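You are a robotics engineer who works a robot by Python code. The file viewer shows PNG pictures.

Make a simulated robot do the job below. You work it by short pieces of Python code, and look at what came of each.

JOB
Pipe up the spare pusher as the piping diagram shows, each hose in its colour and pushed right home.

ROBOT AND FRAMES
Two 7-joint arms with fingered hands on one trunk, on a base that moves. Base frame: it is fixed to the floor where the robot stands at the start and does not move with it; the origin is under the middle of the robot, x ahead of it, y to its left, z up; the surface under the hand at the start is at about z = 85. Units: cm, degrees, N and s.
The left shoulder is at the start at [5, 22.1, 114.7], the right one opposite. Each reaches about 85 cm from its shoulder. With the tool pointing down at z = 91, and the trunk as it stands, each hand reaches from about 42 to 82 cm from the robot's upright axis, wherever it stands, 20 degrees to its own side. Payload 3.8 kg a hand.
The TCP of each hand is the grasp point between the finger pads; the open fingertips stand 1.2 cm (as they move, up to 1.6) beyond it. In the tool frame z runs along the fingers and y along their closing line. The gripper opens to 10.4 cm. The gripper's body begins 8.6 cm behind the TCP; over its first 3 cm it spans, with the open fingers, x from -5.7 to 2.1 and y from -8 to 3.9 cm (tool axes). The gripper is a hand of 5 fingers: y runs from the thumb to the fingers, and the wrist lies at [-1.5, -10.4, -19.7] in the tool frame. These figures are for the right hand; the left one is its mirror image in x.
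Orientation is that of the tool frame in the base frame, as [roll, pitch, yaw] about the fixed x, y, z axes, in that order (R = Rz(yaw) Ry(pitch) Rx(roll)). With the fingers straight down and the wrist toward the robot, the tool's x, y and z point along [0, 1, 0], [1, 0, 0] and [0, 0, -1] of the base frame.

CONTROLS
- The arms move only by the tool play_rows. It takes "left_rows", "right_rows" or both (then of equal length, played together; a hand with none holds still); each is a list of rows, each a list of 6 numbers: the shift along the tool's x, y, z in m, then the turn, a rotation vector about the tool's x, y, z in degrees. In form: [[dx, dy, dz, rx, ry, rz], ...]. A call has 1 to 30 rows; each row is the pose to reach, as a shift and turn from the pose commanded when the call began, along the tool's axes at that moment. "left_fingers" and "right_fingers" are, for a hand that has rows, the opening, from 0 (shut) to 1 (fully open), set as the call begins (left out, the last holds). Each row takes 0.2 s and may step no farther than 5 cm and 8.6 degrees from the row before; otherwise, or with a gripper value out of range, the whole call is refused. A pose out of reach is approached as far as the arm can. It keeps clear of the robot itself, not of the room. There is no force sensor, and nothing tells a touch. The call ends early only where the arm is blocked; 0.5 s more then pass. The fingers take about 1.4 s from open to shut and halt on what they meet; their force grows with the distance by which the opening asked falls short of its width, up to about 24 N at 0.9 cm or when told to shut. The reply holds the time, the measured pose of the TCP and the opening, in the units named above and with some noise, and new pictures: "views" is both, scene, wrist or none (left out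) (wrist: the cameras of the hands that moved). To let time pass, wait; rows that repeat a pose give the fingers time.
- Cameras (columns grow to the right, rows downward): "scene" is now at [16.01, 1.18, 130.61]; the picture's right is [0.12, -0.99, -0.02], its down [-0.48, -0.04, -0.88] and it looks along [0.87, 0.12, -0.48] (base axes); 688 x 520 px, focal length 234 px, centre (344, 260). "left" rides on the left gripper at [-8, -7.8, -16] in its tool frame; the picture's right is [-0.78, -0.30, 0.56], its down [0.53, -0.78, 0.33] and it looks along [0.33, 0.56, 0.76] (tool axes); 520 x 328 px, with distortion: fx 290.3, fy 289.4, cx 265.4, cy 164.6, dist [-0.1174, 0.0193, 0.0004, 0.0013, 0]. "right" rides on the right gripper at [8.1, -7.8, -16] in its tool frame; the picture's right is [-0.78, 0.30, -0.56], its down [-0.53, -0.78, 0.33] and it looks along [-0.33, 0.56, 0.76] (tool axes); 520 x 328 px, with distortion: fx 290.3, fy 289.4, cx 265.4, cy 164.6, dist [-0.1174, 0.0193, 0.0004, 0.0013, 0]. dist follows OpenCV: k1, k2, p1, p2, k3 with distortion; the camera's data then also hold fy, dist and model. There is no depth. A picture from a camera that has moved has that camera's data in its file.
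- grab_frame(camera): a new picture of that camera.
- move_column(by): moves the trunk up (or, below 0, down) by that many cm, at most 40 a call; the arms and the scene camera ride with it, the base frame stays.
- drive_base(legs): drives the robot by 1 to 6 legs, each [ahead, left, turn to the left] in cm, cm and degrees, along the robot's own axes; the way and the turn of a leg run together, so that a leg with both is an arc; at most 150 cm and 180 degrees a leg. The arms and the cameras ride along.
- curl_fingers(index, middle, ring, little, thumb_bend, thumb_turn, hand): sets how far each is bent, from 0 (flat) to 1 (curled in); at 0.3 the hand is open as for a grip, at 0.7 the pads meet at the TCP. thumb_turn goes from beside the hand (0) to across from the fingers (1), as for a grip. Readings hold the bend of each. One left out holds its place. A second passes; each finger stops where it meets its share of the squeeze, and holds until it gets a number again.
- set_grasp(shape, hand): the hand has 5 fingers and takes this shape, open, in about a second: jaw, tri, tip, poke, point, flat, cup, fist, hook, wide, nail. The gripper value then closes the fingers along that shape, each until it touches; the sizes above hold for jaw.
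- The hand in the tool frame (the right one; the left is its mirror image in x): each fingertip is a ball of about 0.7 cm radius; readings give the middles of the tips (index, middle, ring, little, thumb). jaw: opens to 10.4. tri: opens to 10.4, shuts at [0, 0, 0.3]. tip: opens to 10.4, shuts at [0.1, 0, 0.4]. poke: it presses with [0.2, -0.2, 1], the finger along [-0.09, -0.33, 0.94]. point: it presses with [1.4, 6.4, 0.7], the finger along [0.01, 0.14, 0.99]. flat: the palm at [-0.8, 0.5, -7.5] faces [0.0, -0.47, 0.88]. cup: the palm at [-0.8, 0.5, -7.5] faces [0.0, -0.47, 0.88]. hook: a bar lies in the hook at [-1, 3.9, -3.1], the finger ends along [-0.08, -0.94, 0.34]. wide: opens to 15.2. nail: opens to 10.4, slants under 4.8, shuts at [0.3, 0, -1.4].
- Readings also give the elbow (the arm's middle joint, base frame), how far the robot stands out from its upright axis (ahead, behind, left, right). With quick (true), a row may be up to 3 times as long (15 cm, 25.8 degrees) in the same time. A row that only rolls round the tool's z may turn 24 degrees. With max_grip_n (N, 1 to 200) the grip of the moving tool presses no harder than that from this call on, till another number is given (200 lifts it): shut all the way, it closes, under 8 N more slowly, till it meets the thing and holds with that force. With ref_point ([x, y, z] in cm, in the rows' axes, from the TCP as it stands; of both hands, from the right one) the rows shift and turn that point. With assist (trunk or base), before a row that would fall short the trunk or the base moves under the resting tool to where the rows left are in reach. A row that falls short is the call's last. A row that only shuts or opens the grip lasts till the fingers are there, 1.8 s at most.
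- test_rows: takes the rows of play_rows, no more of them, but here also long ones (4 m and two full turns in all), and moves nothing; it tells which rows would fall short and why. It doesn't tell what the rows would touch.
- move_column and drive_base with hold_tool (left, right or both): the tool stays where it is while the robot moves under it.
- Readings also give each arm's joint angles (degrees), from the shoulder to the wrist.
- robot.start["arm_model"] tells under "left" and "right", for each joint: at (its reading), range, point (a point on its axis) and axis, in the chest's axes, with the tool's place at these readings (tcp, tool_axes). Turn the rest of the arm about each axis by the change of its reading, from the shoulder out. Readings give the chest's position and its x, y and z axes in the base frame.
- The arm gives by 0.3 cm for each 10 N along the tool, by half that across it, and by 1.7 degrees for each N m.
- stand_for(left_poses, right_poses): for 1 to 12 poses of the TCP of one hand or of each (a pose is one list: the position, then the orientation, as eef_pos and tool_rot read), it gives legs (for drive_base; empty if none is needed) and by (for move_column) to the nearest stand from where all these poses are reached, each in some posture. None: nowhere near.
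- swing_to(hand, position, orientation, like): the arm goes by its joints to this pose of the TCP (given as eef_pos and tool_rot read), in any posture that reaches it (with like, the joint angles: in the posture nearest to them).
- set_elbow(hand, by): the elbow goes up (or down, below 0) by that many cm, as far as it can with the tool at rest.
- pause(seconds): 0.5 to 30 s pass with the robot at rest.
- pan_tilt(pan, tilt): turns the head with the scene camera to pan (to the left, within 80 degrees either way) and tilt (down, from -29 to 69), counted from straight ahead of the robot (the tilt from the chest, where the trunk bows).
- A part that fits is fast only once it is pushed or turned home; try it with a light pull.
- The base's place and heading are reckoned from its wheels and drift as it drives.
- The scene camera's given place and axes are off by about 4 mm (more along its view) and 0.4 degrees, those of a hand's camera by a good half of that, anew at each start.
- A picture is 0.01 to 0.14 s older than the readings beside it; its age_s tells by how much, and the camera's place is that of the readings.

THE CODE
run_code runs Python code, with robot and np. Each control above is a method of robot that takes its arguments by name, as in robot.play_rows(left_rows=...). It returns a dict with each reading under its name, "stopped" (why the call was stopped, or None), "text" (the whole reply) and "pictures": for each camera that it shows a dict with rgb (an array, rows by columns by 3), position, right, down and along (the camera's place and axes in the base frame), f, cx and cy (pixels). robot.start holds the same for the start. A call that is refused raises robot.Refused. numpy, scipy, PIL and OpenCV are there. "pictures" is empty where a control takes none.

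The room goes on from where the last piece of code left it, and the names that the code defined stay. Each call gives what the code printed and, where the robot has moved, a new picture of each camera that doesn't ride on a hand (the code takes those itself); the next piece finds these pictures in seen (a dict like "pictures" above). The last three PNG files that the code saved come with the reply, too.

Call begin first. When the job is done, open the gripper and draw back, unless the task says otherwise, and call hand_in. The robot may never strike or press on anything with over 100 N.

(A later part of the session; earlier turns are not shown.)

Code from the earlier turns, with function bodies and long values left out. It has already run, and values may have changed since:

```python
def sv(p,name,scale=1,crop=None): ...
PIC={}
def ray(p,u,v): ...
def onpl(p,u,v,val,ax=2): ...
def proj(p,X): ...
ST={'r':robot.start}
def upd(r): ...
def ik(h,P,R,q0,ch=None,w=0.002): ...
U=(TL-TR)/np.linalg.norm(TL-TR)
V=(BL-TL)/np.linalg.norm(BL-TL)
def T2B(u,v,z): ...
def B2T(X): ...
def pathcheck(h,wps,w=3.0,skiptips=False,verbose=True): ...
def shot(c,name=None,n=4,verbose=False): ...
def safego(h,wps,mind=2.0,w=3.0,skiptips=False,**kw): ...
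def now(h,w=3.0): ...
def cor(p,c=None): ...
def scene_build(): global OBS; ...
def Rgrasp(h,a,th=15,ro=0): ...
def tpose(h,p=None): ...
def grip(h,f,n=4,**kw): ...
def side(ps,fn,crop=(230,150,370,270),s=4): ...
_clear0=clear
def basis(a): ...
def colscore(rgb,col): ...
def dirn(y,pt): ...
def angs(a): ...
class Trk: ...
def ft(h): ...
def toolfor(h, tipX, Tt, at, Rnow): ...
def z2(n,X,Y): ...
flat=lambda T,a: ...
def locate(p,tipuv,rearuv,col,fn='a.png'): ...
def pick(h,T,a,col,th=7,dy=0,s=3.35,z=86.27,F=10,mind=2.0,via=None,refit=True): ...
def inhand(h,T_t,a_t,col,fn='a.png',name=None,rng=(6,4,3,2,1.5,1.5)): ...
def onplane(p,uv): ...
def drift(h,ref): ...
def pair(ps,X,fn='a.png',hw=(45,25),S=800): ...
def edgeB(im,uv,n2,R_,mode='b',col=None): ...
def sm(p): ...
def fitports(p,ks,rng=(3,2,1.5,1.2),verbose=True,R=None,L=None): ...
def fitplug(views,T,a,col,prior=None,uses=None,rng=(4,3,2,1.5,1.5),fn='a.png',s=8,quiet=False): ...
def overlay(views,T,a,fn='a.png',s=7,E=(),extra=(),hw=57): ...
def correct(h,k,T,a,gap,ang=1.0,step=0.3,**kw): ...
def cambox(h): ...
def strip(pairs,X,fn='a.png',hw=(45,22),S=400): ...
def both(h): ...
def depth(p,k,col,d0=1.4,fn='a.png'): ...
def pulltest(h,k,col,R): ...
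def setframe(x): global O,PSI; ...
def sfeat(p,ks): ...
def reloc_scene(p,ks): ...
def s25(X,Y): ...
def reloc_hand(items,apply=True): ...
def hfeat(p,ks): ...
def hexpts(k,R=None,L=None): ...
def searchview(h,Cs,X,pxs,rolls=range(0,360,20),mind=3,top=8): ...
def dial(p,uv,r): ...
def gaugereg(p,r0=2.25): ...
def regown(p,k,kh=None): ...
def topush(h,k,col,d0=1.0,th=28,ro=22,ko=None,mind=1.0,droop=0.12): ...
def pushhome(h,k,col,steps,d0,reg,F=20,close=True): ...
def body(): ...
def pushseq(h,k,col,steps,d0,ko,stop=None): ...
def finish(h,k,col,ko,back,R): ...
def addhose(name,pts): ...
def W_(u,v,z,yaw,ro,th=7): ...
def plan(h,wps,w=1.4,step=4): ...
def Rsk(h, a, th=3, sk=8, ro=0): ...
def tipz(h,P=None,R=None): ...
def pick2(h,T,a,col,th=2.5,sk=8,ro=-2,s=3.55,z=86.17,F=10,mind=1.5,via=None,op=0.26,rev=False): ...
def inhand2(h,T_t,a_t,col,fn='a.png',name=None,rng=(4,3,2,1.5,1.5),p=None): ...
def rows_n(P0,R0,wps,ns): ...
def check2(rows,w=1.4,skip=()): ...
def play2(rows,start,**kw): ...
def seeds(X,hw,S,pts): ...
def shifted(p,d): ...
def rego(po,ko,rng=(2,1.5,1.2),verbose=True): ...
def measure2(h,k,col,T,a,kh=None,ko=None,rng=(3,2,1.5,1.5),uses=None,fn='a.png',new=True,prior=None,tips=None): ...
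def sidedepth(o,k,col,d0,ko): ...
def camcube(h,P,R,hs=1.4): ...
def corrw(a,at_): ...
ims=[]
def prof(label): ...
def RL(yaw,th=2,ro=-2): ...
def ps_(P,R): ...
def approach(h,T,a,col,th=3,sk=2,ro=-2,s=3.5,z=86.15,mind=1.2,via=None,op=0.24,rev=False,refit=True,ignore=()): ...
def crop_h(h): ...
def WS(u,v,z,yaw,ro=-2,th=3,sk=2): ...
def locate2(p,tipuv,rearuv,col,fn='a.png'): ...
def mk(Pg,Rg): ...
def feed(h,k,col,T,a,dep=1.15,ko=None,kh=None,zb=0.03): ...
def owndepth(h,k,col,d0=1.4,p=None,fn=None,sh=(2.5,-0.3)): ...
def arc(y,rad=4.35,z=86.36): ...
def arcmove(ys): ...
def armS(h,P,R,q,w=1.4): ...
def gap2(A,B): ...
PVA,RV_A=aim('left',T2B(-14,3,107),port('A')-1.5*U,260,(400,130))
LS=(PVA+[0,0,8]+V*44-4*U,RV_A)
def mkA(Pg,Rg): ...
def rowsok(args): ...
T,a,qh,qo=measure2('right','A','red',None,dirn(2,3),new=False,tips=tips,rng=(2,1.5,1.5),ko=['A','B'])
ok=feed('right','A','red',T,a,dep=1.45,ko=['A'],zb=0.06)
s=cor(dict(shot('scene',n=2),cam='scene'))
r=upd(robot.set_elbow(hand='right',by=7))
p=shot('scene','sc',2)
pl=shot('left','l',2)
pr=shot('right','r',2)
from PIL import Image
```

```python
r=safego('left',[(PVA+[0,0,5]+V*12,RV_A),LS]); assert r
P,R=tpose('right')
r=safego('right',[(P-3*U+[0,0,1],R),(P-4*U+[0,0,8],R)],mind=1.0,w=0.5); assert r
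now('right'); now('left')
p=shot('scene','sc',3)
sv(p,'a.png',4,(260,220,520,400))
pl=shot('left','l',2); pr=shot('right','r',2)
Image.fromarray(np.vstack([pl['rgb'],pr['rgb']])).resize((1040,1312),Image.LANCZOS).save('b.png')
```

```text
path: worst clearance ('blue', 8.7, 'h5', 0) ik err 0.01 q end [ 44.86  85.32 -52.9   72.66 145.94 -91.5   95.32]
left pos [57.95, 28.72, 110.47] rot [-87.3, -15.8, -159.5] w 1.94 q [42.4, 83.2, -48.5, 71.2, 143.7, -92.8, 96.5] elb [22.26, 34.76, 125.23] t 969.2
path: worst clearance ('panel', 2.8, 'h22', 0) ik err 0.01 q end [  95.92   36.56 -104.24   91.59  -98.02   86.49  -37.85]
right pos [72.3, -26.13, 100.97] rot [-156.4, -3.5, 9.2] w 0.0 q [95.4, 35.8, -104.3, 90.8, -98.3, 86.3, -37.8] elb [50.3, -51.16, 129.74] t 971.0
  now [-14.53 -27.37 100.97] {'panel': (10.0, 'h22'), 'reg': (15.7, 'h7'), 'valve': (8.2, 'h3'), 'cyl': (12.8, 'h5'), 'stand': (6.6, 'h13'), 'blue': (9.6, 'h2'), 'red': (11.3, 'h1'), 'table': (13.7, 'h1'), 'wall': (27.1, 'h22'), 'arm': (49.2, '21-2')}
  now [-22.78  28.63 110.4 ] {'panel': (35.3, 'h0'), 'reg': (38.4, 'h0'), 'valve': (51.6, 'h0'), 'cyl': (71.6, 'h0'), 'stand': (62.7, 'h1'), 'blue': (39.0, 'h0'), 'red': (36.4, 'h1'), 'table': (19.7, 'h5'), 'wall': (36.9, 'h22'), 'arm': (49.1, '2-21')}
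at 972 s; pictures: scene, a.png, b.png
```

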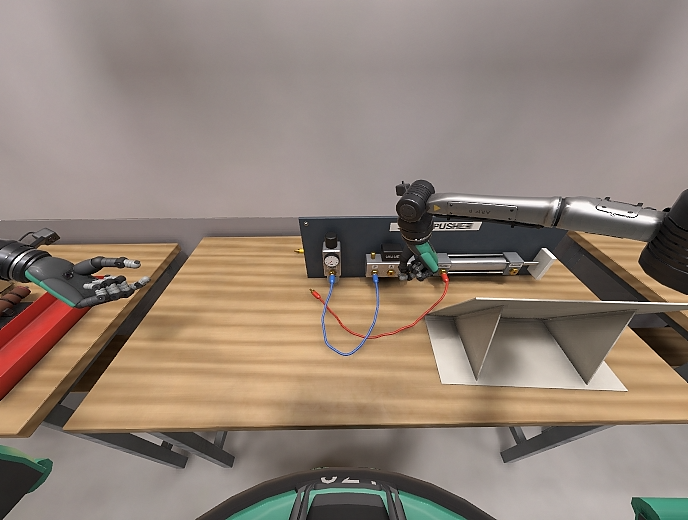

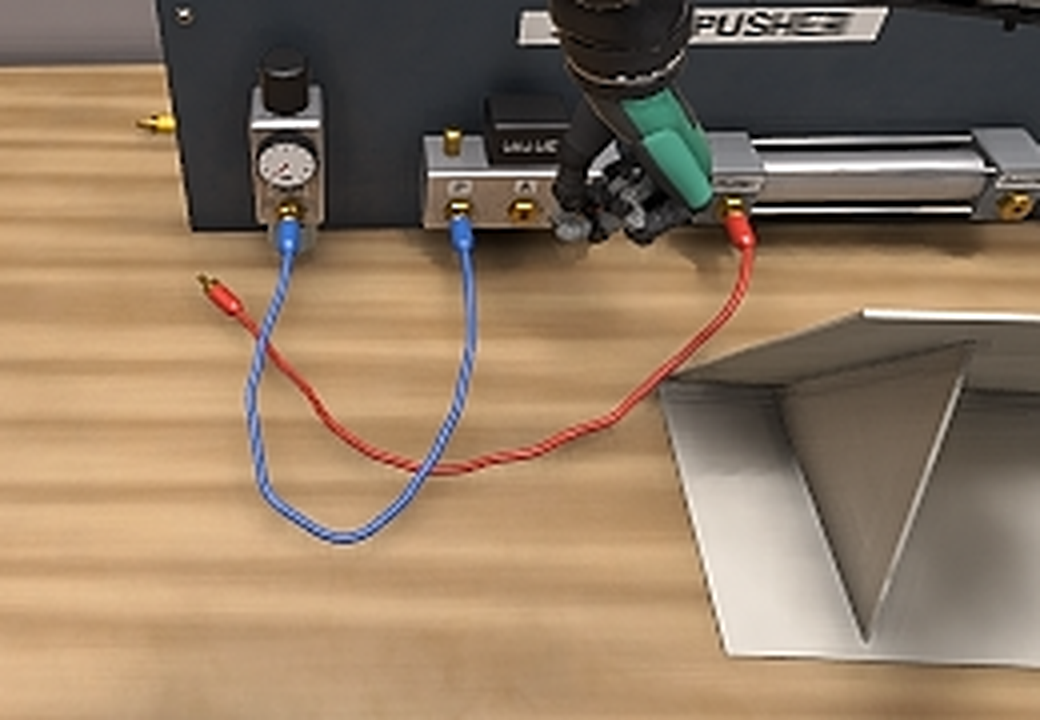

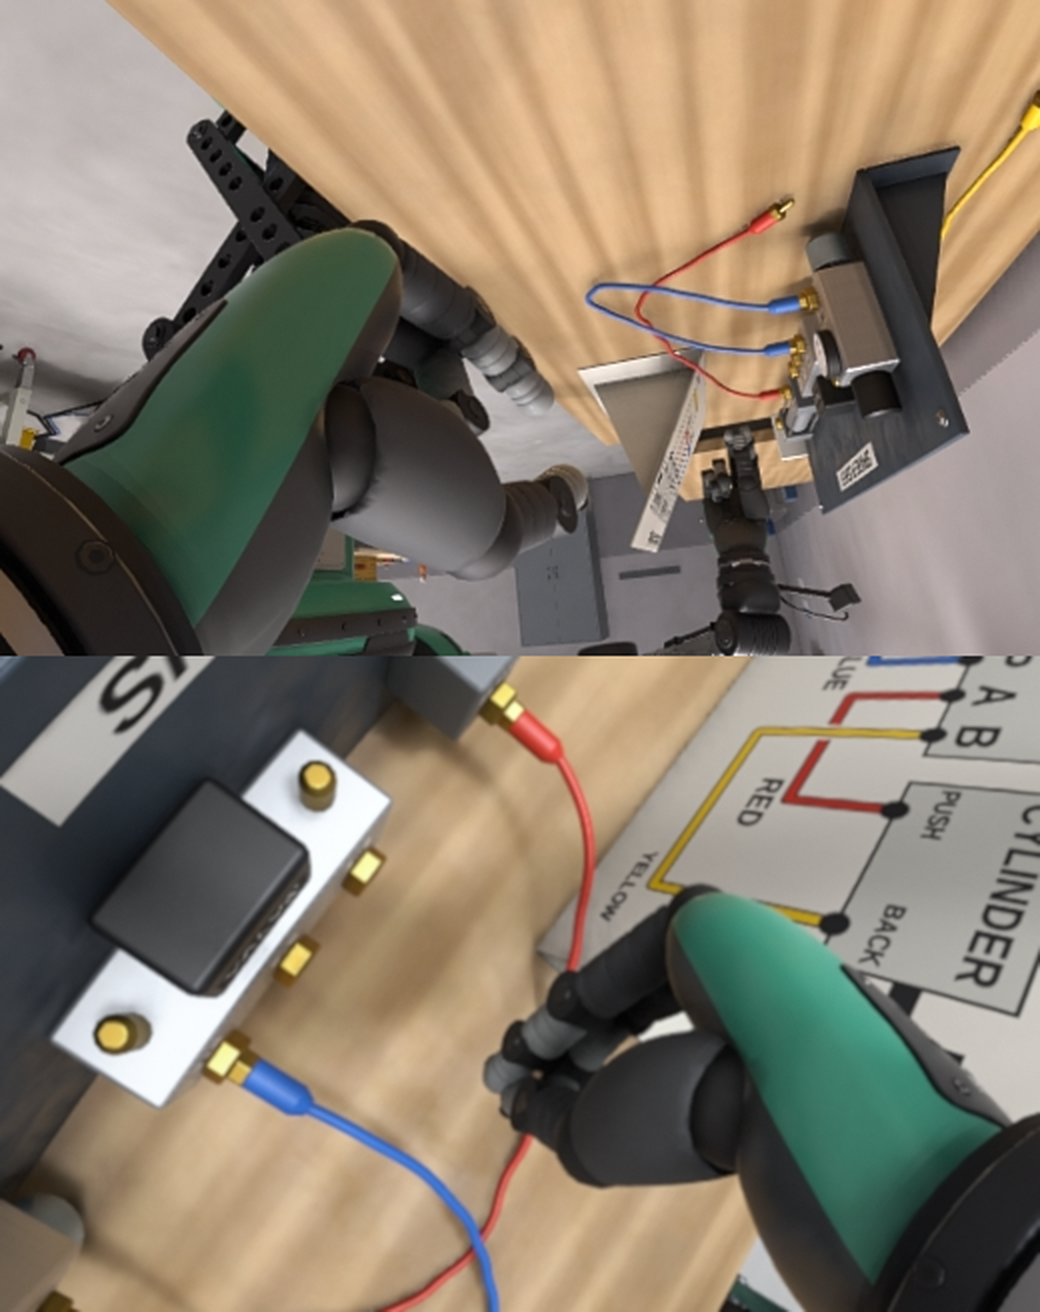

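```python
import linecache
ks=[k for k in linecache.cache.keys() if not k.endswith('.py')]
try:
    print(len(ims),ims[0].shape)
    Image.fromarray(np.concatenate([np.concatenate(ims[:3],1),np.concatenate(ims[3:],1)])).save('a.png')
except Exception as e: print(e)
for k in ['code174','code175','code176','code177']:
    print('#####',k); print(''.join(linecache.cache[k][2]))
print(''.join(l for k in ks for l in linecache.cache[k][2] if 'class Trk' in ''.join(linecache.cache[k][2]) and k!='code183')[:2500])
```

```text
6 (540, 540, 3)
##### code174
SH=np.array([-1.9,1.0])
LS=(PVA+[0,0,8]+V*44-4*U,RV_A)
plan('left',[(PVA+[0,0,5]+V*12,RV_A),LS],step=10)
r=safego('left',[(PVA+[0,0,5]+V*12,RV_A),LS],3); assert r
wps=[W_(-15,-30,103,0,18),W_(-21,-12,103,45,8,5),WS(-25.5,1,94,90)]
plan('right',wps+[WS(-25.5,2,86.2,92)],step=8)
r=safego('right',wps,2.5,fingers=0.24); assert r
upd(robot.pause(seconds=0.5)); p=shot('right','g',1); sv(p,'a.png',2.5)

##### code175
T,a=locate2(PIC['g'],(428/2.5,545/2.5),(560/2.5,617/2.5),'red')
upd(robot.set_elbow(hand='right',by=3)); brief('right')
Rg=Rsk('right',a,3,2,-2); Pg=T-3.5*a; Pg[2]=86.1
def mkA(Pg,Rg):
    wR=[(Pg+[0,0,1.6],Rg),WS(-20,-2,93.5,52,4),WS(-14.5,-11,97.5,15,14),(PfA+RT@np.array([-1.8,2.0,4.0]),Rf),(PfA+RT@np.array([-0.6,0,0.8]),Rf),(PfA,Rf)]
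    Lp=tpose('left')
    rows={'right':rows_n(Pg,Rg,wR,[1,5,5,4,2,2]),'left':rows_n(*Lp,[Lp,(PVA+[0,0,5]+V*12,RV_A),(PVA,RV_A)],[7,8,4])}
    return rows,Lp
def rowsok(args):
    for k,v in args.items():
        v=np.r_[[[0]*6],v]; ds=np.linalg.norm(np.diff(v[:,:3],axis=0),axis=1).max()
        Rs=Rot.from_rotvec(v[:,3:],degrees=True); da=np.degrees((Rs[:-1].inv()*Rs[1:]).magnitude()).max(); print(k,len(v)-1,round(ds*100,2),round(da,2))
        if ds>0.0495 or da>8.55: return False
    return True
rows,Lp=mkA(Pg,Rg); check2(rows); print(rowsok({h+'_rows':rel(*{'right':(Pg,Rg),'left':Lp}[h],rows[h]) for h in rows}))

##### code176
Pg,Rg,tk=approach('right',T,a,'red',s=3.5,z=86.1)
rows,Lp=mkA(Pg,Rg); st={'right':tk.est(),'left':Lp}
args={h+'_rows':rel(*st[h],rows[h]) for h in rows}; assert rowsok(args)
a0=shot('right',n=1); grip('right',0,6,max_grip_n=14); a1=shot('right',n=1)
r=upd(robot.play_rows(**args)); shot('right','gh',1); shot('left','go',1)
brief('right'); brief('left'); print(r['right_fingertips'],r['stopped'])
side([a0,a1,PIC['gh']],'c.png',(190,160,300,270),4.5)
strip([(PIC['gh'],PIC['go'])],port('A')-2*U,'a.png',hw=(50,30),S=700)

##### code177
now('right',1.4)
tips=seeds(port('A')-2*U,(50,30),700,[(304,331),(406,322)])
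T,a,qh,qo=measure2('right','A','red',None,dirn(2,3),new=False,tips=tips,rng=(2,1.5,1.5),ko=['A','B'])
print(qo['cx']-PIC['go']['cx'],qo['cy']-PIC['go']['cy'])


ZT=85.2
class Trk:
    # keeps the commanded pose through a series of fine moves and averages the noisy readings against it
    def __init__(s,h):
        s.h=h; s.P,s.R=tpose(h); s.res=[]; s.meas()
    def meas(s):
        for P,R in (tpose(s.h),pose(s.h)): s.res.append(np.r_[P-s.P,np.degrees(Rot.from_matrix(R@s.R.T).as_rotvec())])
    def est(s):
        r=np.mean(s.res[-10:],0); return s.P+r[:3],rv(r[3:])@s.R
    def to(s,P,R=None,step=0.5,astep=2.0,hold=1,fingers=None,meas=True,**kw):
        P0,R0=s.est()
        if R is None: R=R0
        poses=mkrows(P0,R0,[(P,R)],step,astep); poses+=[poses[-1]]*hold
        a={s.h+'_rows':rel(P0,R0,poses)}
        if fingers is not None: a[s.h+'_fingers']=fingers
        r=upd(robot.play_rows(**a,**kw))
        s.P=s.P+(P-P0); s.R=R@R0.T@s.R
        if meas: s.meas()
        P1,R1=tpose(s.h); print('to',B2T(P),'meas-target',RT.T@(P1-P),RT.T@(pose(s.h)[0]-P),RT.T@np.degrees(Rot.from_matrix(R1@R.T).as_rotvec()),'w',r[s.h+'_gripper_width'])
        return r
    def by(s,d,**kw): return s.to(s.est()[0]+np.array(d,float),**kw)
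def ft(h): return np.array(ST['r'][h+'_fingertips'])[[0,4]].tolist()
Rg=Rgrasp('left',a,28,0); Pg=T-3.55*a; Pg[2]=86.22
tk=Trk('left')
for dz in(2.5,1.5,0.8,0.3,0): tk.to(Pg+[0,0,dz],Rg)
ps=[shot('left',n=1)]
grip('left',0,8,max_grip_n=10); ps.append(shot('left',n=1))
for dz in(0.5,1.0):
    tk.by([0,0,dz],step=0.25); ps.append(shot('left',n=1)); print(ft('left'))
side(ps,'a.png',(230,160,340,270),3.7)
at 972 s; pictures: a.png
```

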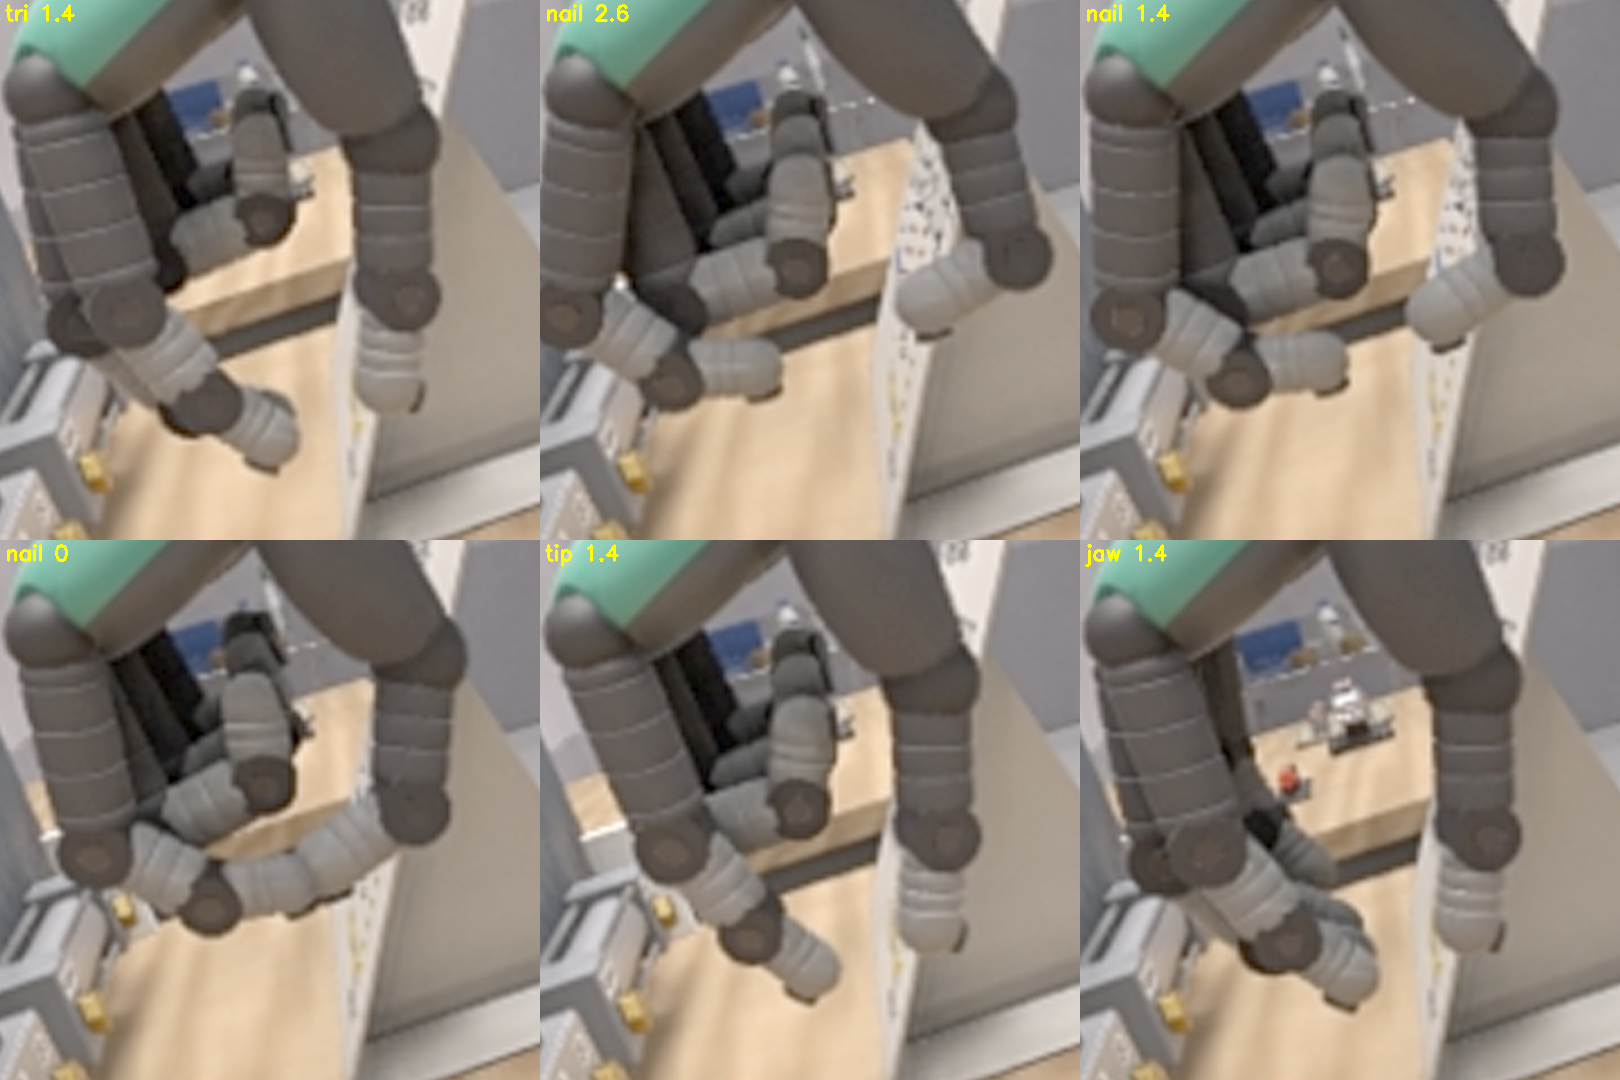

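```python
sc=cor(dict(shot('scene',n=3),cam='scene')); pl=shot('left','l',3); lc=cor(pl)
S_=lambda x,y:(260+x/4,220+y/4)
for nm,s_,l_ in [('tip',(201,275),(792/2,200/2)),('rear',(240,315),(752/2,231/2))]:
    print(nm,B2T(onpl(sc,*S_(*s_),85.92)),B2T(onpl(lc,*l_,85.92)))
red=[(240,315),(270,352),(310,395),(335,430),(385,460),(440,470),(500,460),(560,442),(615,418)]
RP=[onpl(sc,*S_(*x),85.5) for x in red]; print(np.array([B2T(x) for x in RP]).round(1))
# blue: match scene polyline with left-camera polyline
bs=np.array([(288,252),(280,295),(262,345),(250,400),(255,460),(270,503),(305,528),(345,540),(385,520),(425,470),(455,415),(471,355),(472,295),(464,252)],float)
bl=np.array([(770,305),(730,300),(690,292),(640,287),(605,287),(590,296),(600,305),(630,320),(680,337),(730,347),(765,349)],float)/2
bld=np.concatenate([np.linspace(a_,b_,20) for a_,b_ in zip(bl[:-1],bl[1:])])
for x in bs:
    o,d=ray(sc,*S_(*x)); out=[]
    zs=np.arange(85.3,93.5,0.1); X=np.array([o+d*(z-o[2])/d[2] for z in zs]); uv=proj(lc,X)
    e=np.linalg.norm(uv[:,None]-bld[None],axis=2).min(1)
    loc=[i for i in range(len(e)) if e[i]<2 and e[i]==e[max(0,i-6):i+7].min()]
    print(x,[(B2T(X[i]).round(1).tolist(),round(e[i],1)) for i in loc])
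t=onpl(lc,792/2,200/2,85.92); r_=onpl(lc,752/2,231/2,85.92); a=(t-r_)/np.linalg.norm(t-r_)
T,a=fitplug([lc],t,a,'red',flat,fn='a.png',rng=(2,1.5,1.5))
for h,rev in (('right',1),('right',-1),('left',1),('left',-1)):
    R=Rsk(h,rev*a,3,2,-2); P=T-3.5*a; P[2]=86.1
    q,e,ea=ik(h,P,R,ST['r'][h+'_joint angles']); print(h,rev,round(e+ea,1),{k:v for k,v in _clear0(h,P,R,2.4,q,True).items() if v[0]<3})
```

```text
tip [-6.12 -1.7  85.92] [-5.99 -1.1  85.92]
rear [-10.29  -5.1   85.92] [-9.56 -4.91 85.92]
[[-10.   -5.   85.5]
 [-13.5  -7.5  85.5]
 [-17.4 -10.5  85.5]
 [-20.3 -12.3  85.5]
 [-22.7 -15.7  85.5]
 [-23.5 -19.4  85.5]
 [-22.9 -23.5  85.5]
 [-21.6 -27.9  85.5]
 [-19.7 -32.2  85.5]]
[288. 252.] [([-9.4, -9.0, 92.1], np.float64(0.5))]
[280. 295.] [([-12.7, -8.5, 91.1], np.float64(0.5))]
[262. 345.] [([-16.2, -7.3, 89.9], np.float64(0.2)), ([-18.9, -7.6, 93.5], np.float64(1.2))]
[250. 400.] [([-19.9, -6.5, 88.8], np.float64(0.6)), ([-22.1, -6.9, 92.0], np.float64(0.6))]
[255. 460.] [([-23.6, -7.0, 87.4], np.float64(0.5)), ([-24.9, -7.2, 89.6], np.float64(0.4))]
[270. 503.] [([-26.6, -8.1, 87.3], np.float64(0.2))]
[305. 528.] []
[345. 540.] []
[385. 520.] [([-26.9, -15.5, 85.3], np.float64(1.1))]
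[425. 470.] [([-24.1, -18.2, 86.5], np.float64(0.4))]
[455. 415.] [([-20.7, -20.5, 87.8], np.float64(0.3))]
[471. 355.] [([-17.0, -21.9, 89.4], np.float64(0.4))]
[472. 295.] [([-8.5, -23.4, 85.7], np.float64(0.4)), ([-12.9, -22.4, 91.0], np.float64(0.3))]
[464. 252.] [([-9.7, -22.1, 92.1], np.float64(0.3))]
plug tip [-6.02 -0.8  85.92] yaw,pitch [44.4   0.03] n [56] sd [0.07 0.14 0.06 2.02 0.57]
right 1 2.9 {'reg': (0.3, 'h5'), 'blue': (-1.0, 'h13'), 'table': (1.4, 'h7')}
right -1 18.6 {'panel': (-5.5, 'h21'), 'reg': (-4.0, 'h20'), 'blue': (0.7, 'h9'), 'table': (1.4, 'h7')}
left 1 10.4 {'panel': (-2.9, 'h21'), 'reg': (-4.1, 'h20'), 'blue': (0.2, 'h9'), 'table': (1.4, 'h7')}
left -1 0.0 {'panel': (2.1, 'h13'), 'reg': (0.3, 'h5'), 'blue': (1.5, 'h5'), 'table': (1.4, 'h7')}
at 974 s; pictures: a.png
```

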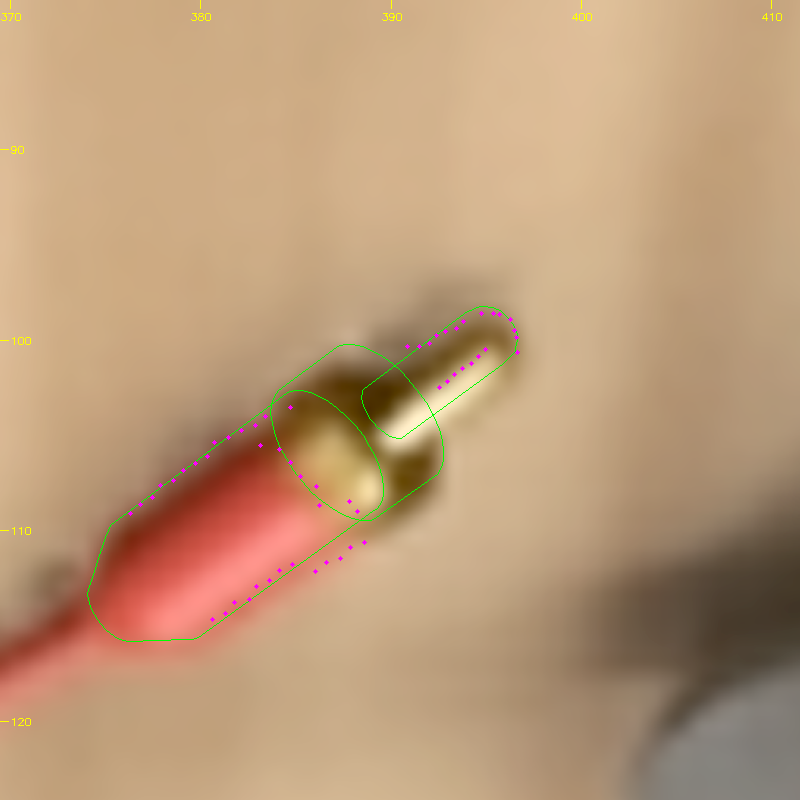

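```python
BLUE=[T2B(*x) for x in [(-6,-9,92.5),(-9.4,-9,92.1),(-12.7,-8.5,91.1),(-16.2,-7.3,89.9),(-19.9,-6.5,88.8),(-23.6,-7,87.6),(-26.4,-8.1,86.8),(-28,-10.3,86),(-28.3,-12.7,85.8),(-26.9,-15.5,85.9),(-24.1,-18.2,86.5),(-20.7,-20.5,87.8),(-17,-21.9,89.4),(-12.9,-22.4,91),(-9.7,-22.1,92.1),(-6,-22,92.5)]]
addhose('blue',BLUE)
addhose('red',[T2B(*x) for x in [(-6,-43,92.5),(-10,-43,92),(-13,-41,90.5),(-16,-37.5,88.5),(-19,-32,86.5),(-21.6,-27.9,85.6),(-22.9,-23.5,85.5),(-23.5,-19.4,85.5),(-22.7,-15.7,85.5)]])
T=T2B(-6.1,-1.05,85.92); a=dirn(44,0)
for th in (-10,0,10):
  for ro in (-8,-15):
    for yaw in (44,34):
        R=Rgrasp('left',-dirn(yaw,0),th,ro); P=T-3.0*a; P[2]=86.4
        q,e,ea=ik('left',P,R,ST['r']['left_joint angles']); print(th,ro,yaw,round(e+ea,1),q.round(0),{k:v for k,v in _clear0('left',P,R,2.4,q,True).items() if v[0]<3})
```

```text
-10 -8 44 0.0 [ 57.  38. -81.  81.  49. -29.   8.] {'reg': (0.4, 'h6'), 'table': (1.4, 'h7')}
-10 -8 34 13.1 [ 58. -22.  69.  45. 163.  67.  83.] {'reg': (0.5, 'h6'), 'table': (1.4, 'h7')}
-10 -15 44 24.8 [ 15. -22.  -1.  83. 163.  50. 144.] {'reg': (1.1, 'h6'), 'table': (1.0, 'h7')}
-10 -15 34 34.8 [  9.   2. -25.  86. 163.  34. 171.] {'reg': (1.1, 'h6'), 'table': (1.0, 'h7')}
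0 -8 44 0.0 [ 55.  37. -76.  74.  75. -30. -14.] {'panel': (2.6, 'h13'), 'reg': (0.5, 'h5'), 'table': (1.4, 'h7')}
0 -8 34 0.0 [ 53.  34. -68.  68.  89. -37. -39.] {'panel': (2.3, 'h13'), 'reg': (0.4, 'h6'), 'table': (1.4, 'h7')}
0 -15 44 0.0 [ 51.  39. -73.  76.  79. -23. -21.] {'reg': (1.1, 'h5'), 'table': (1.0, 'h7')}
0 -15 34 8.0 [ 61. -22.  85.  49. 163.  76.  76.] {'panel': (2.8, 'h13'), 'reg': (1.0, 'h6'), 'table': (1.0, 'h7')}
10 -8 44 0.0 [ 51.  33. -66.  65.  92. -38. -32.] {'panel': (1.8, 'h13'), 'reg': (0.4, 'h5'), 'table': (1.4, 'h7')}
10 -8 34 0.0 [ 53.  29. -62.  56. 100. -48. -50.] {'panel': (1.5, 'h13'), 'reg': (0.5, 'h5'), 'table': (1.4, 'h7')}
10 -15 44 0.0 [ 45.  34. -59.  67.  97. -35. -41.] {'panel': (2.3, 'h13'), 'reg': (1.0, 'h5'), 'table': (1.0, 'h7')}
10 -15 34 0.0 [ 47.  29. -56.  57. 104. -46. -58.] {'panel': (1.8, 'h13'), 'reg': (1.1, 'h5'), 'table': (1.0, 'h7')}
at 974 s; pictures: none, as the robot has not moved
```

```python
BLUE=[B2T(x) for x in BLUE]; addhose('blue',BLUE)
addhose('red',[(-6,-43,92.5),(-10,-43,92),(-13,-41,90.5),(-16,-37.5,88.5),(-19,-32,86.5),(-21.6,-27.9,85.6),(-22.9,-23.5,85.5),(-23.5,-19.4,85.5),(-22.7,-15.7,85.5)])
Rg=Rgrasp('left',-a,0,-14); Pg=T-2.4*a; Pg[2]=86.4
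print(_clear0('left',Pg,Rg,2.4,None,True))
hov=Pg+[0,0,6]+V*2-U*2
wps=[(T2B(-18,18,104),Rg),(hov,Rg)]
plan('left',wps+[(Pg,Rg)],step=6)
ok=pathcheck('left',wps)
```

```text
{'panel': (2.6, 'h13'), 'reg': (0.9, 'h5'), 'valve': (13.4, 'h5'), 'cyl': (34.6, 'h5'), 'stand': (31.4, 'h3'), 'blue': (2.2, 'h5'), 'red': (18.2, 'h3'), 'table': (1.0, 'h7'), 'wall': (25.6, 'h13')}
[-22.  28. 110.] [ 44.  80. -48.  70. 137. -93.  85.] [-56.  38. 125.] 0.0 {}
[-22.  27. 109.] [ 46.  78. -47.  70. 131. -92.  74.] [-55.  38. 124.] 0.0 {}
[-21.  26. 109.] [ 47.  76. -46.  72. 126. -90.  63.] [-55.  38. 124.] 0.0 {}
[-21.  25. 108.] [ 47.  76. -46.  75. 122. -87.  52.] [-55.  37. 124.] 0.0 {}
[-21.  24. 108.] [ 47.  76. -45.  78. 118. -82.  41.] [-55.  37. 124.] 0.0 {}
[-20.  23. 107.] [ 46.  76. -44.  82. 115. -78.  31.] [-55.  38. 124.] 0.0 {}
[-20.  22. 107.] [ 45.  77. -44.  87. 113. -72.  21.] [-55.  38. 124.] 0.0 {}
[-20.  22. 106.] [ 43.  79. -43.  92. 112. -65.  10.] [-56.  38. 124.] 0.0 {}
[-19.  21. 106.] [ 41.  81. -43.  96. 111. -59.  -1.] [-57.  38. 125.] 0.0 {}
[-19.  20. 105.] [ 39.  82. -43. 100. 111. -51. -13.] [-57.  38. 125.] 0.0 {}
[-18.  19. 105.] [ 36.  84. -43. 104. 112. -44. -27.] [-58.  39. 126.] 0.0 {}
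[-18.  18. 104.] [ 34.  85. -43. 106. 116. -37. -43.] [-58.  39. 126.] 0.0 {}
[-16.  13. 101.] [ 37.  75. -47. 105. 101. -37. -33.] [-55.  37. 122.] 0.0 {}
[-14.   9.  98.] [ 40.  65. -51. 102.  88. -36. -25.] [-52.  35. 119.] 0.0 {}
[-12.   4.  95.] [ 42.  55. -55.  96.  78. -36. -19.] [-49.  32. 116.] 0.0 {}
[-10.  -1.  92.] [ 44.  45. -58.  89.  71. -35. -16.] [-47.  29. 113.] 0.0 {'panel': (4.8, 'h13'), 'reg': (3.5, 'h5')}
[-9. -2. 89.] [ 44.  41. -59.  82.  72. -32. -20.] [-46.  27. 112.] 0.0 {'panel': (3.6, 'h13'), 'reg': (2.1, 'h5'), 'blue': (3.7, 'h3'), 'table': (2.8, 'h2')}
[-8. -3. 86.] [ 43.  36. -60.  75.  74. -30. -26.] [-45.  25. 111.] 0.0 {'panel': (2.6, 'h13'), 'reg': (1.2, 'h5'), 'blue': (2.3, 'h5'), 'table': (-0.2, 'h2')}
path: worst clearance ('reg', 3.1, 'h5', 29) ik err 0.02 q end [ 43.87  45.27 -57.19  89.01  71.16 -35.14 -16.17]
at 976 s; pictures: none, as the robot has not moved
```

```python
r=safego('left',wps,fingers=0.22); assert r
upd(robot.pause(seconds=0.5)); p=shot('left','g',2); sv(p,'a.png',2.5); now('left')
print(proj(cor(p),T),proj(cor(p),T-5*a))
```

```text
path: worst clearance ('reg', 3.1, 'h5', 29) ik err 0.02 q end [ 43.87  45.27 -57.19  89.01  71.16 -35.14 -16.17]
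left pos [74.07, 1.24, 92.61] rot [165.9, -0.1, 50.5] w 2.42 q [43.5, 45.5, -56.3, 89.5, 70.7, -35.7, -15.9] elb [34.16, 25.89, 113.19] t 986.9
  now [-9.79 -0.36 92.61] {'panel': (4.9, 'h13'), 'reg': (3.4, 'h5'), 'valve': (16.0, 'h5'), 'cyl': (37.0, 'h5'), 'stand': (33.8, 'h3'), 'blue': (5.2, 'h0'), 'red': (19.3, 'h0'), 'table': (5.8, 'h2'), 'wall': (27.6, 'h13'), 'arm': (21.9, '5-7')}
[291.21 232.22] [339.17 205.29]
at 988 s; pictures: scene, a.png
```

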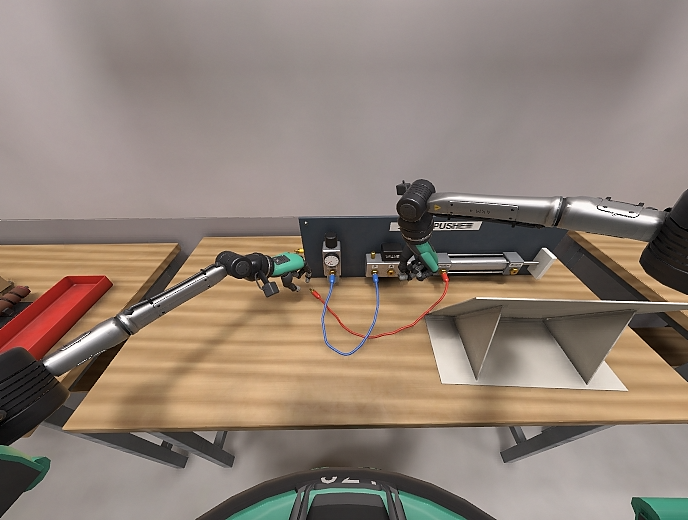

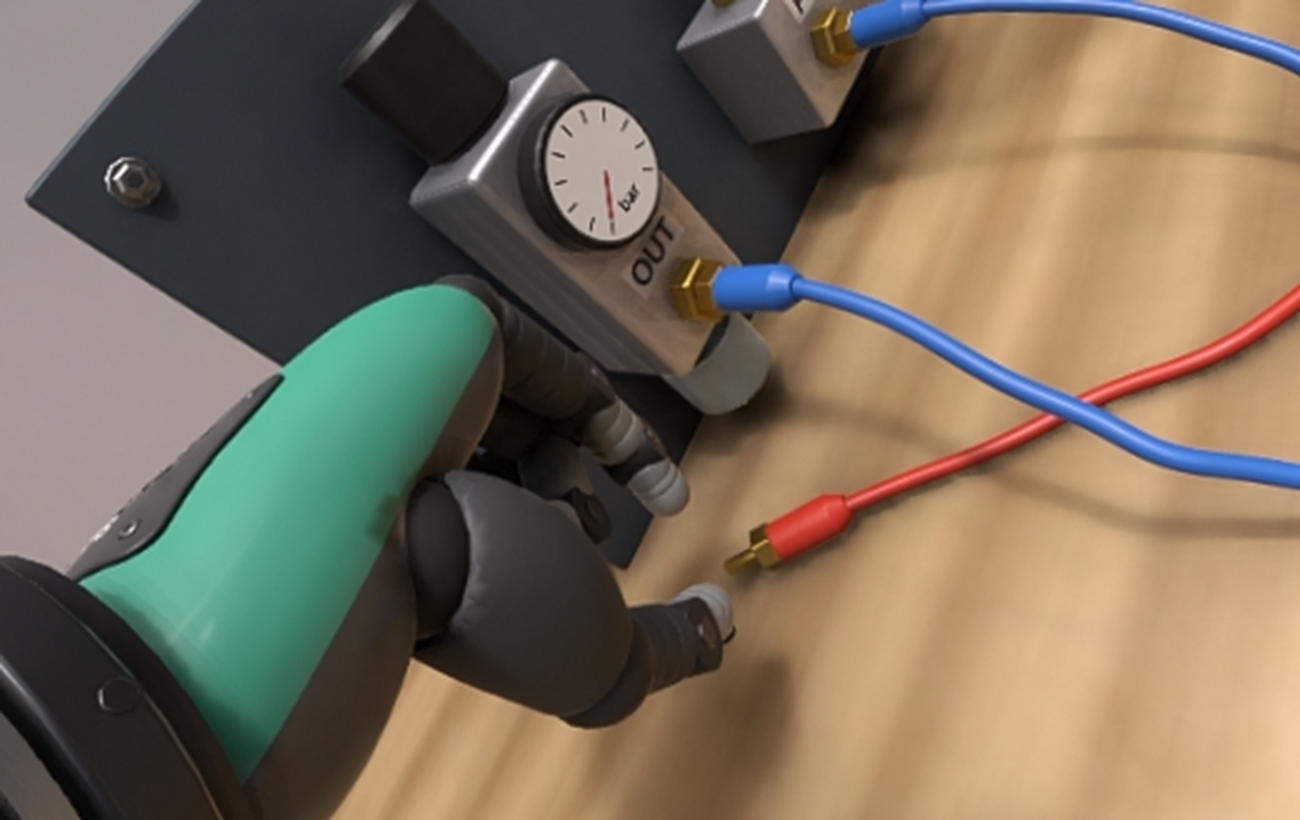

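```python
T,a=locate2(PIC['g'],(727/2.5,568/2.5),(846/2.5,503/2.5),'red',fn='b.png')
Rg=Rgrasp('left',-a,0,-12); Pg=T-2.7*a; Pg[2]=86.5
print(_clear0('left',Pg,Rg,2.4,None,True))
r=safego('left',[(Pg+[0,0,2.5]+0.3*V,Rg)],mind=0.4,skiptips=True,w=2.4,step=1.5); assert r
tk=Trk('left')
for dz in(1.0,0.4,0): tk.to(Pg+[0,0,dz],Rg)
print(tipz('left')); a0=shot('left',n=1)
grip('left',0,7,max_grip_n=5); a1=shot('left',n=1); print(tipz('left'))
side([a0,a1],'a.png',(200,100,380,280),4.5)
```

```text
seed [-5.81 -1.47 85.92] (np.float64(42.85706591858122), np.float64(0.0)) 4.993377716215466
plug tip [-5.73 -1.43 85.9 ] yaw,pitch [44.2   0.06] n [58] sd [0.06 0.02 0.06 0.71 0.54]
{'panel': (2.3, 'h13'), 'reg': (0.3, 'h5'), 'valve': (12.6, 'h5'), 'cyl': (33.9, 'h5'), 'stand': (30.9, 'h3'), 'blue': (1.5, 'h5'), 'red': (18.0, 'h7'), 'table': (1.3, 'h7'), 'wall': (25.3, 'h13')}
path: worst clearance ('reg', 0.4, 'h5', 1) ik err 0.01 q end [ 45.57  36.67 -58.79  78.45  69.43 -35.28 -18.69]
left pos [76.49, -1.38, 88.81] rot [167.9, 0.0, 50.3] w 2.42 q [45.4, 36.2, -58.6, 78.1, 69.4, -35.2, -19.1] elb [36.56, 22.47, 111.83] t 990.7
to [-7.66 -3.31 87.5 ] meas-target [-0.09 -0.05  0.04] [ 0.06 -0.07  0.08] [-0.04 -0.14 -0.09] w 2.42
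to [-7.66 -3.31 86.9 ] meas-target [-0.01 -0.05  0.  ] [-0.04 -0.11  0.08] [-0.1   0.32 -0.1 ] w 2.42
to [-7.66 -3.31 86.5 ] meas-target [-0.11 -0.04  0.14] [-0.1  -0.12  0.11] [-0.19  0.33 -0.13] w 2.42
[86.6  91.16 86.03]
grip 0.82 [0.65, 0.99, 1.0, 1.0, 0.66, 1.0] [[-0.12, 1.1, 0.39], [0.78, -0.3, -5.58], [0.06, -1.32, 0.31]]
[86.46 92.01 86.04]
at 996 s; pictures: scene, b.png, a.png
```

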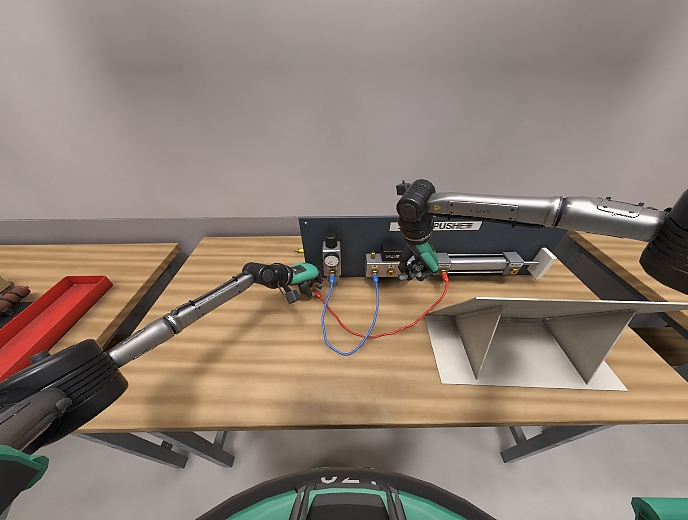

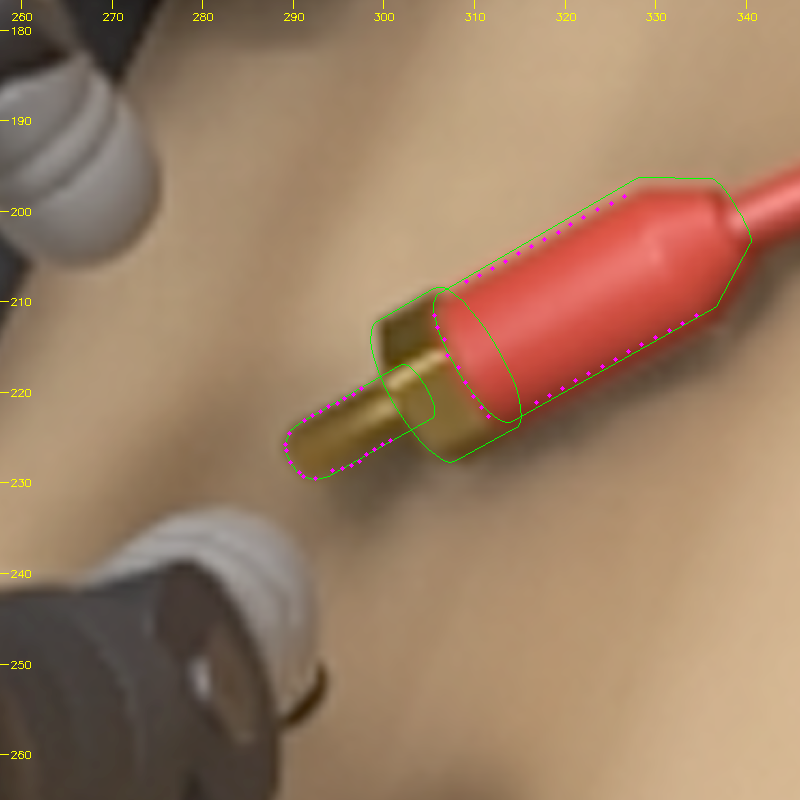

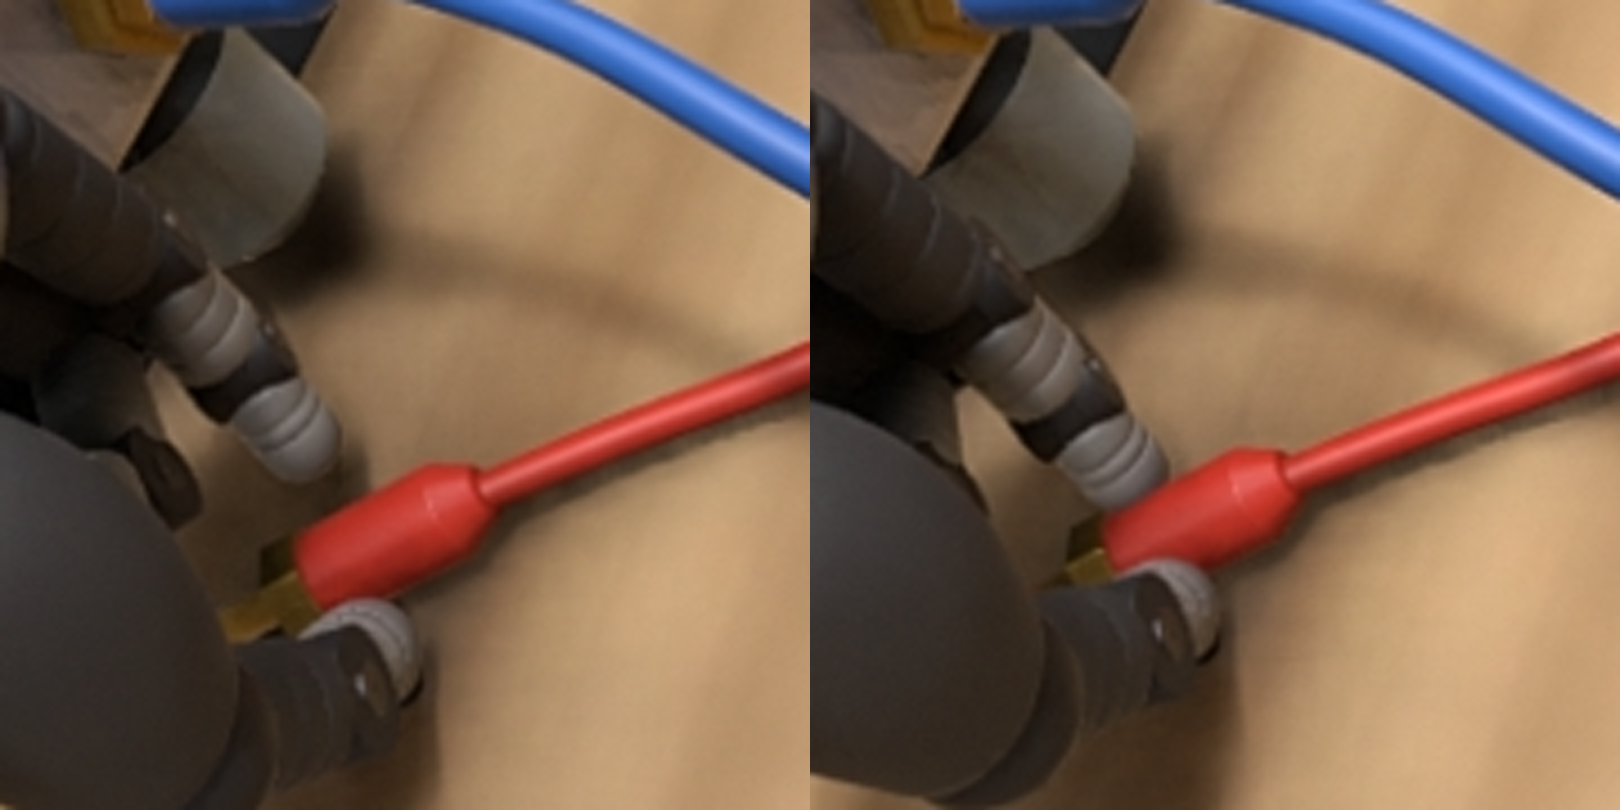

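```python
def WLr(u,v,z,yaw,ro=-8,th=0): return (T2B(u,v,z),Rgrasp('left',-dirn(yaw,0),th,ro))
w1=[WLr(-10,-1.4,86.5,50,-11),WLr(-15,1.2,86.45,65),WLr(-22,3.2,86.45,82)]
w2=[WLr(-29,2.0,86.45,90),WLr(-34,-1.2,86.45,90)]
plan('left',w1+w2,step=4)
ims_=[]
for w_ in w1:
    tk.to(*w_,step=0.9,astep=3); ims_.append(shot('left',n=1))
print(ft('left'))
side(ims_,'a.png',(150,40,520,328),1.45)
```

```text
[-10.  -1.  87.] [ 39.  39. -56.  84.  57. -34.  -6.] [-47.  26. 110.] 0.0 {'panel': (4.9, 'h13'), 'reg': (3.3, 'h5'), 'blue': (3.6, 'h5'), 'table': (-0.0, 'h2')}
[-13.  -0.  86.] [ 31.  42. -51.  93.  41. -38.  10.] [-50.  27. 109.] 0.0 {'blue': (4.8, 'h5'), 'table': (-0.0, 'h2')}
[-15.   1.  86.] [ 24.  43. -46. 100.  29. -44.  24.] [-52.  28. 109.] 0.0 {'table': (0.0, 'h2')}
[-19.   2.  86.] [ 15.  44. -41. 109.  16. -50.  37.] [-56.  29. 108.] 0.0 {'table': (0.0, 'h2')}
[-22.   3.  86.] [  6.  45. -38. 117.   5. -56.  48.] [-59.  29. 107.] 0.0 {'table': (0.0, 'h2')}
[-26.   3.  86.] [  0.  44. -38. 123.  -3. -61.  54.] [-61.  29. 107.] 0.0 {'table': (0.0, 'h2')}
[-29.   2.  86.] [ -6.  43. -38. 128. -10. -66.  60.] [-63.  29. 106.] 0.0 {'table': (0.0, 'h2')}
[-32.   0.  86.] [ -8.  42. -41. 130. -15. -68.  62.] [-65.  28. 106.] 0.0 {'table': (0.0, 'h2')}
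[-34.  -1.  86.] [-11.  41. -43. 132. -21. -70.  63.] [-66.  27. 105.] 0.0 {'table': (0.0, 'h2')}
to [-10.   -1.4  86.5] meas-target [-0.04  0.01  0.13] [-0.06  0.02  0.25] [ 0.16 -0.19 -0.02] w 0.79
to [-15.     1.2   86.45] meas-target [0.02 0.17 0.23] [-0.01  0.07  0.26] [ 0.1  -0.14 -0.03] w 0.78
to [-22.     3.2   86.45] meas-target [-0.12  0.03  0.  ] [-0.01 -0.05  0.13] [-0.12 -0.15  0.26] w 0.98
[[-0.13, 1.12, 0.33], [-0.02, -1.19, 0.27]]
at 1004 s; pictures: scene, a.png
```

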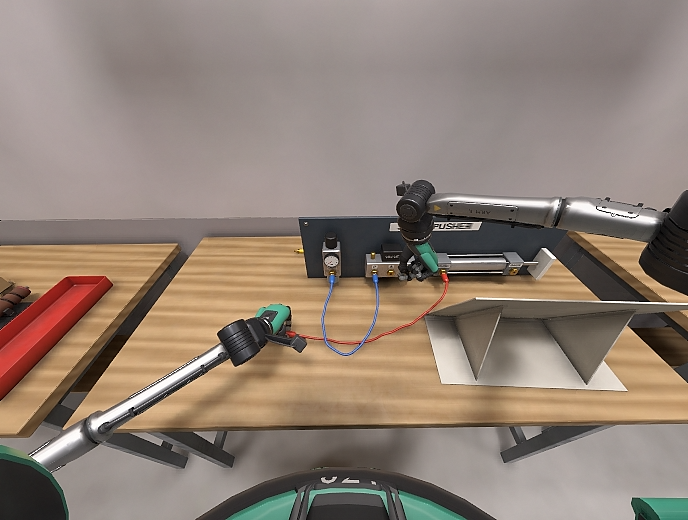

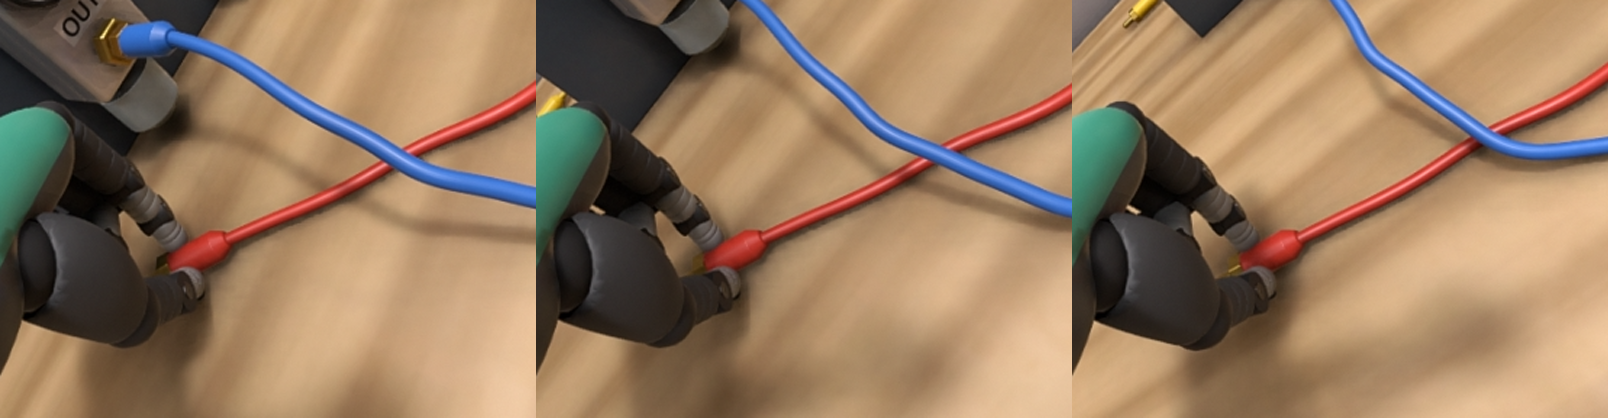

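```python
w2=[WLr(-29,2.0,86.35,90,-6),WLr(-34.5,-1.0,86.35,92,-6)]
ims_=[]
for w_ in w2:
    tk.to(*w_,step=0.9,astep=3); ims_.append(shot('left',n=1))
print(ft('left'))
side(ims_,'a.png',(150,0,520,328),2)
p=shot('scene','sc',3); sv(p,'b.png',4,(240,240,500,440))
```

```text
to [-29.     2.    86.35] meas-target [0.21 0.15 0.12] [0.19 0.1  0.25] [-0.07 -0.58  0.07] w 0.99
to [-34.5   -1.    86.35] meas-target [0.18 0.13 0.2 ] [0.18 0.   0.26] [ 0.11 -0.13 -0.01] w 1.0
[[-0.1, 1.25, 0.37], [0.11, -1.16, 0.17]]
at 1011 s; pictures: scene, a.png, b.png
```

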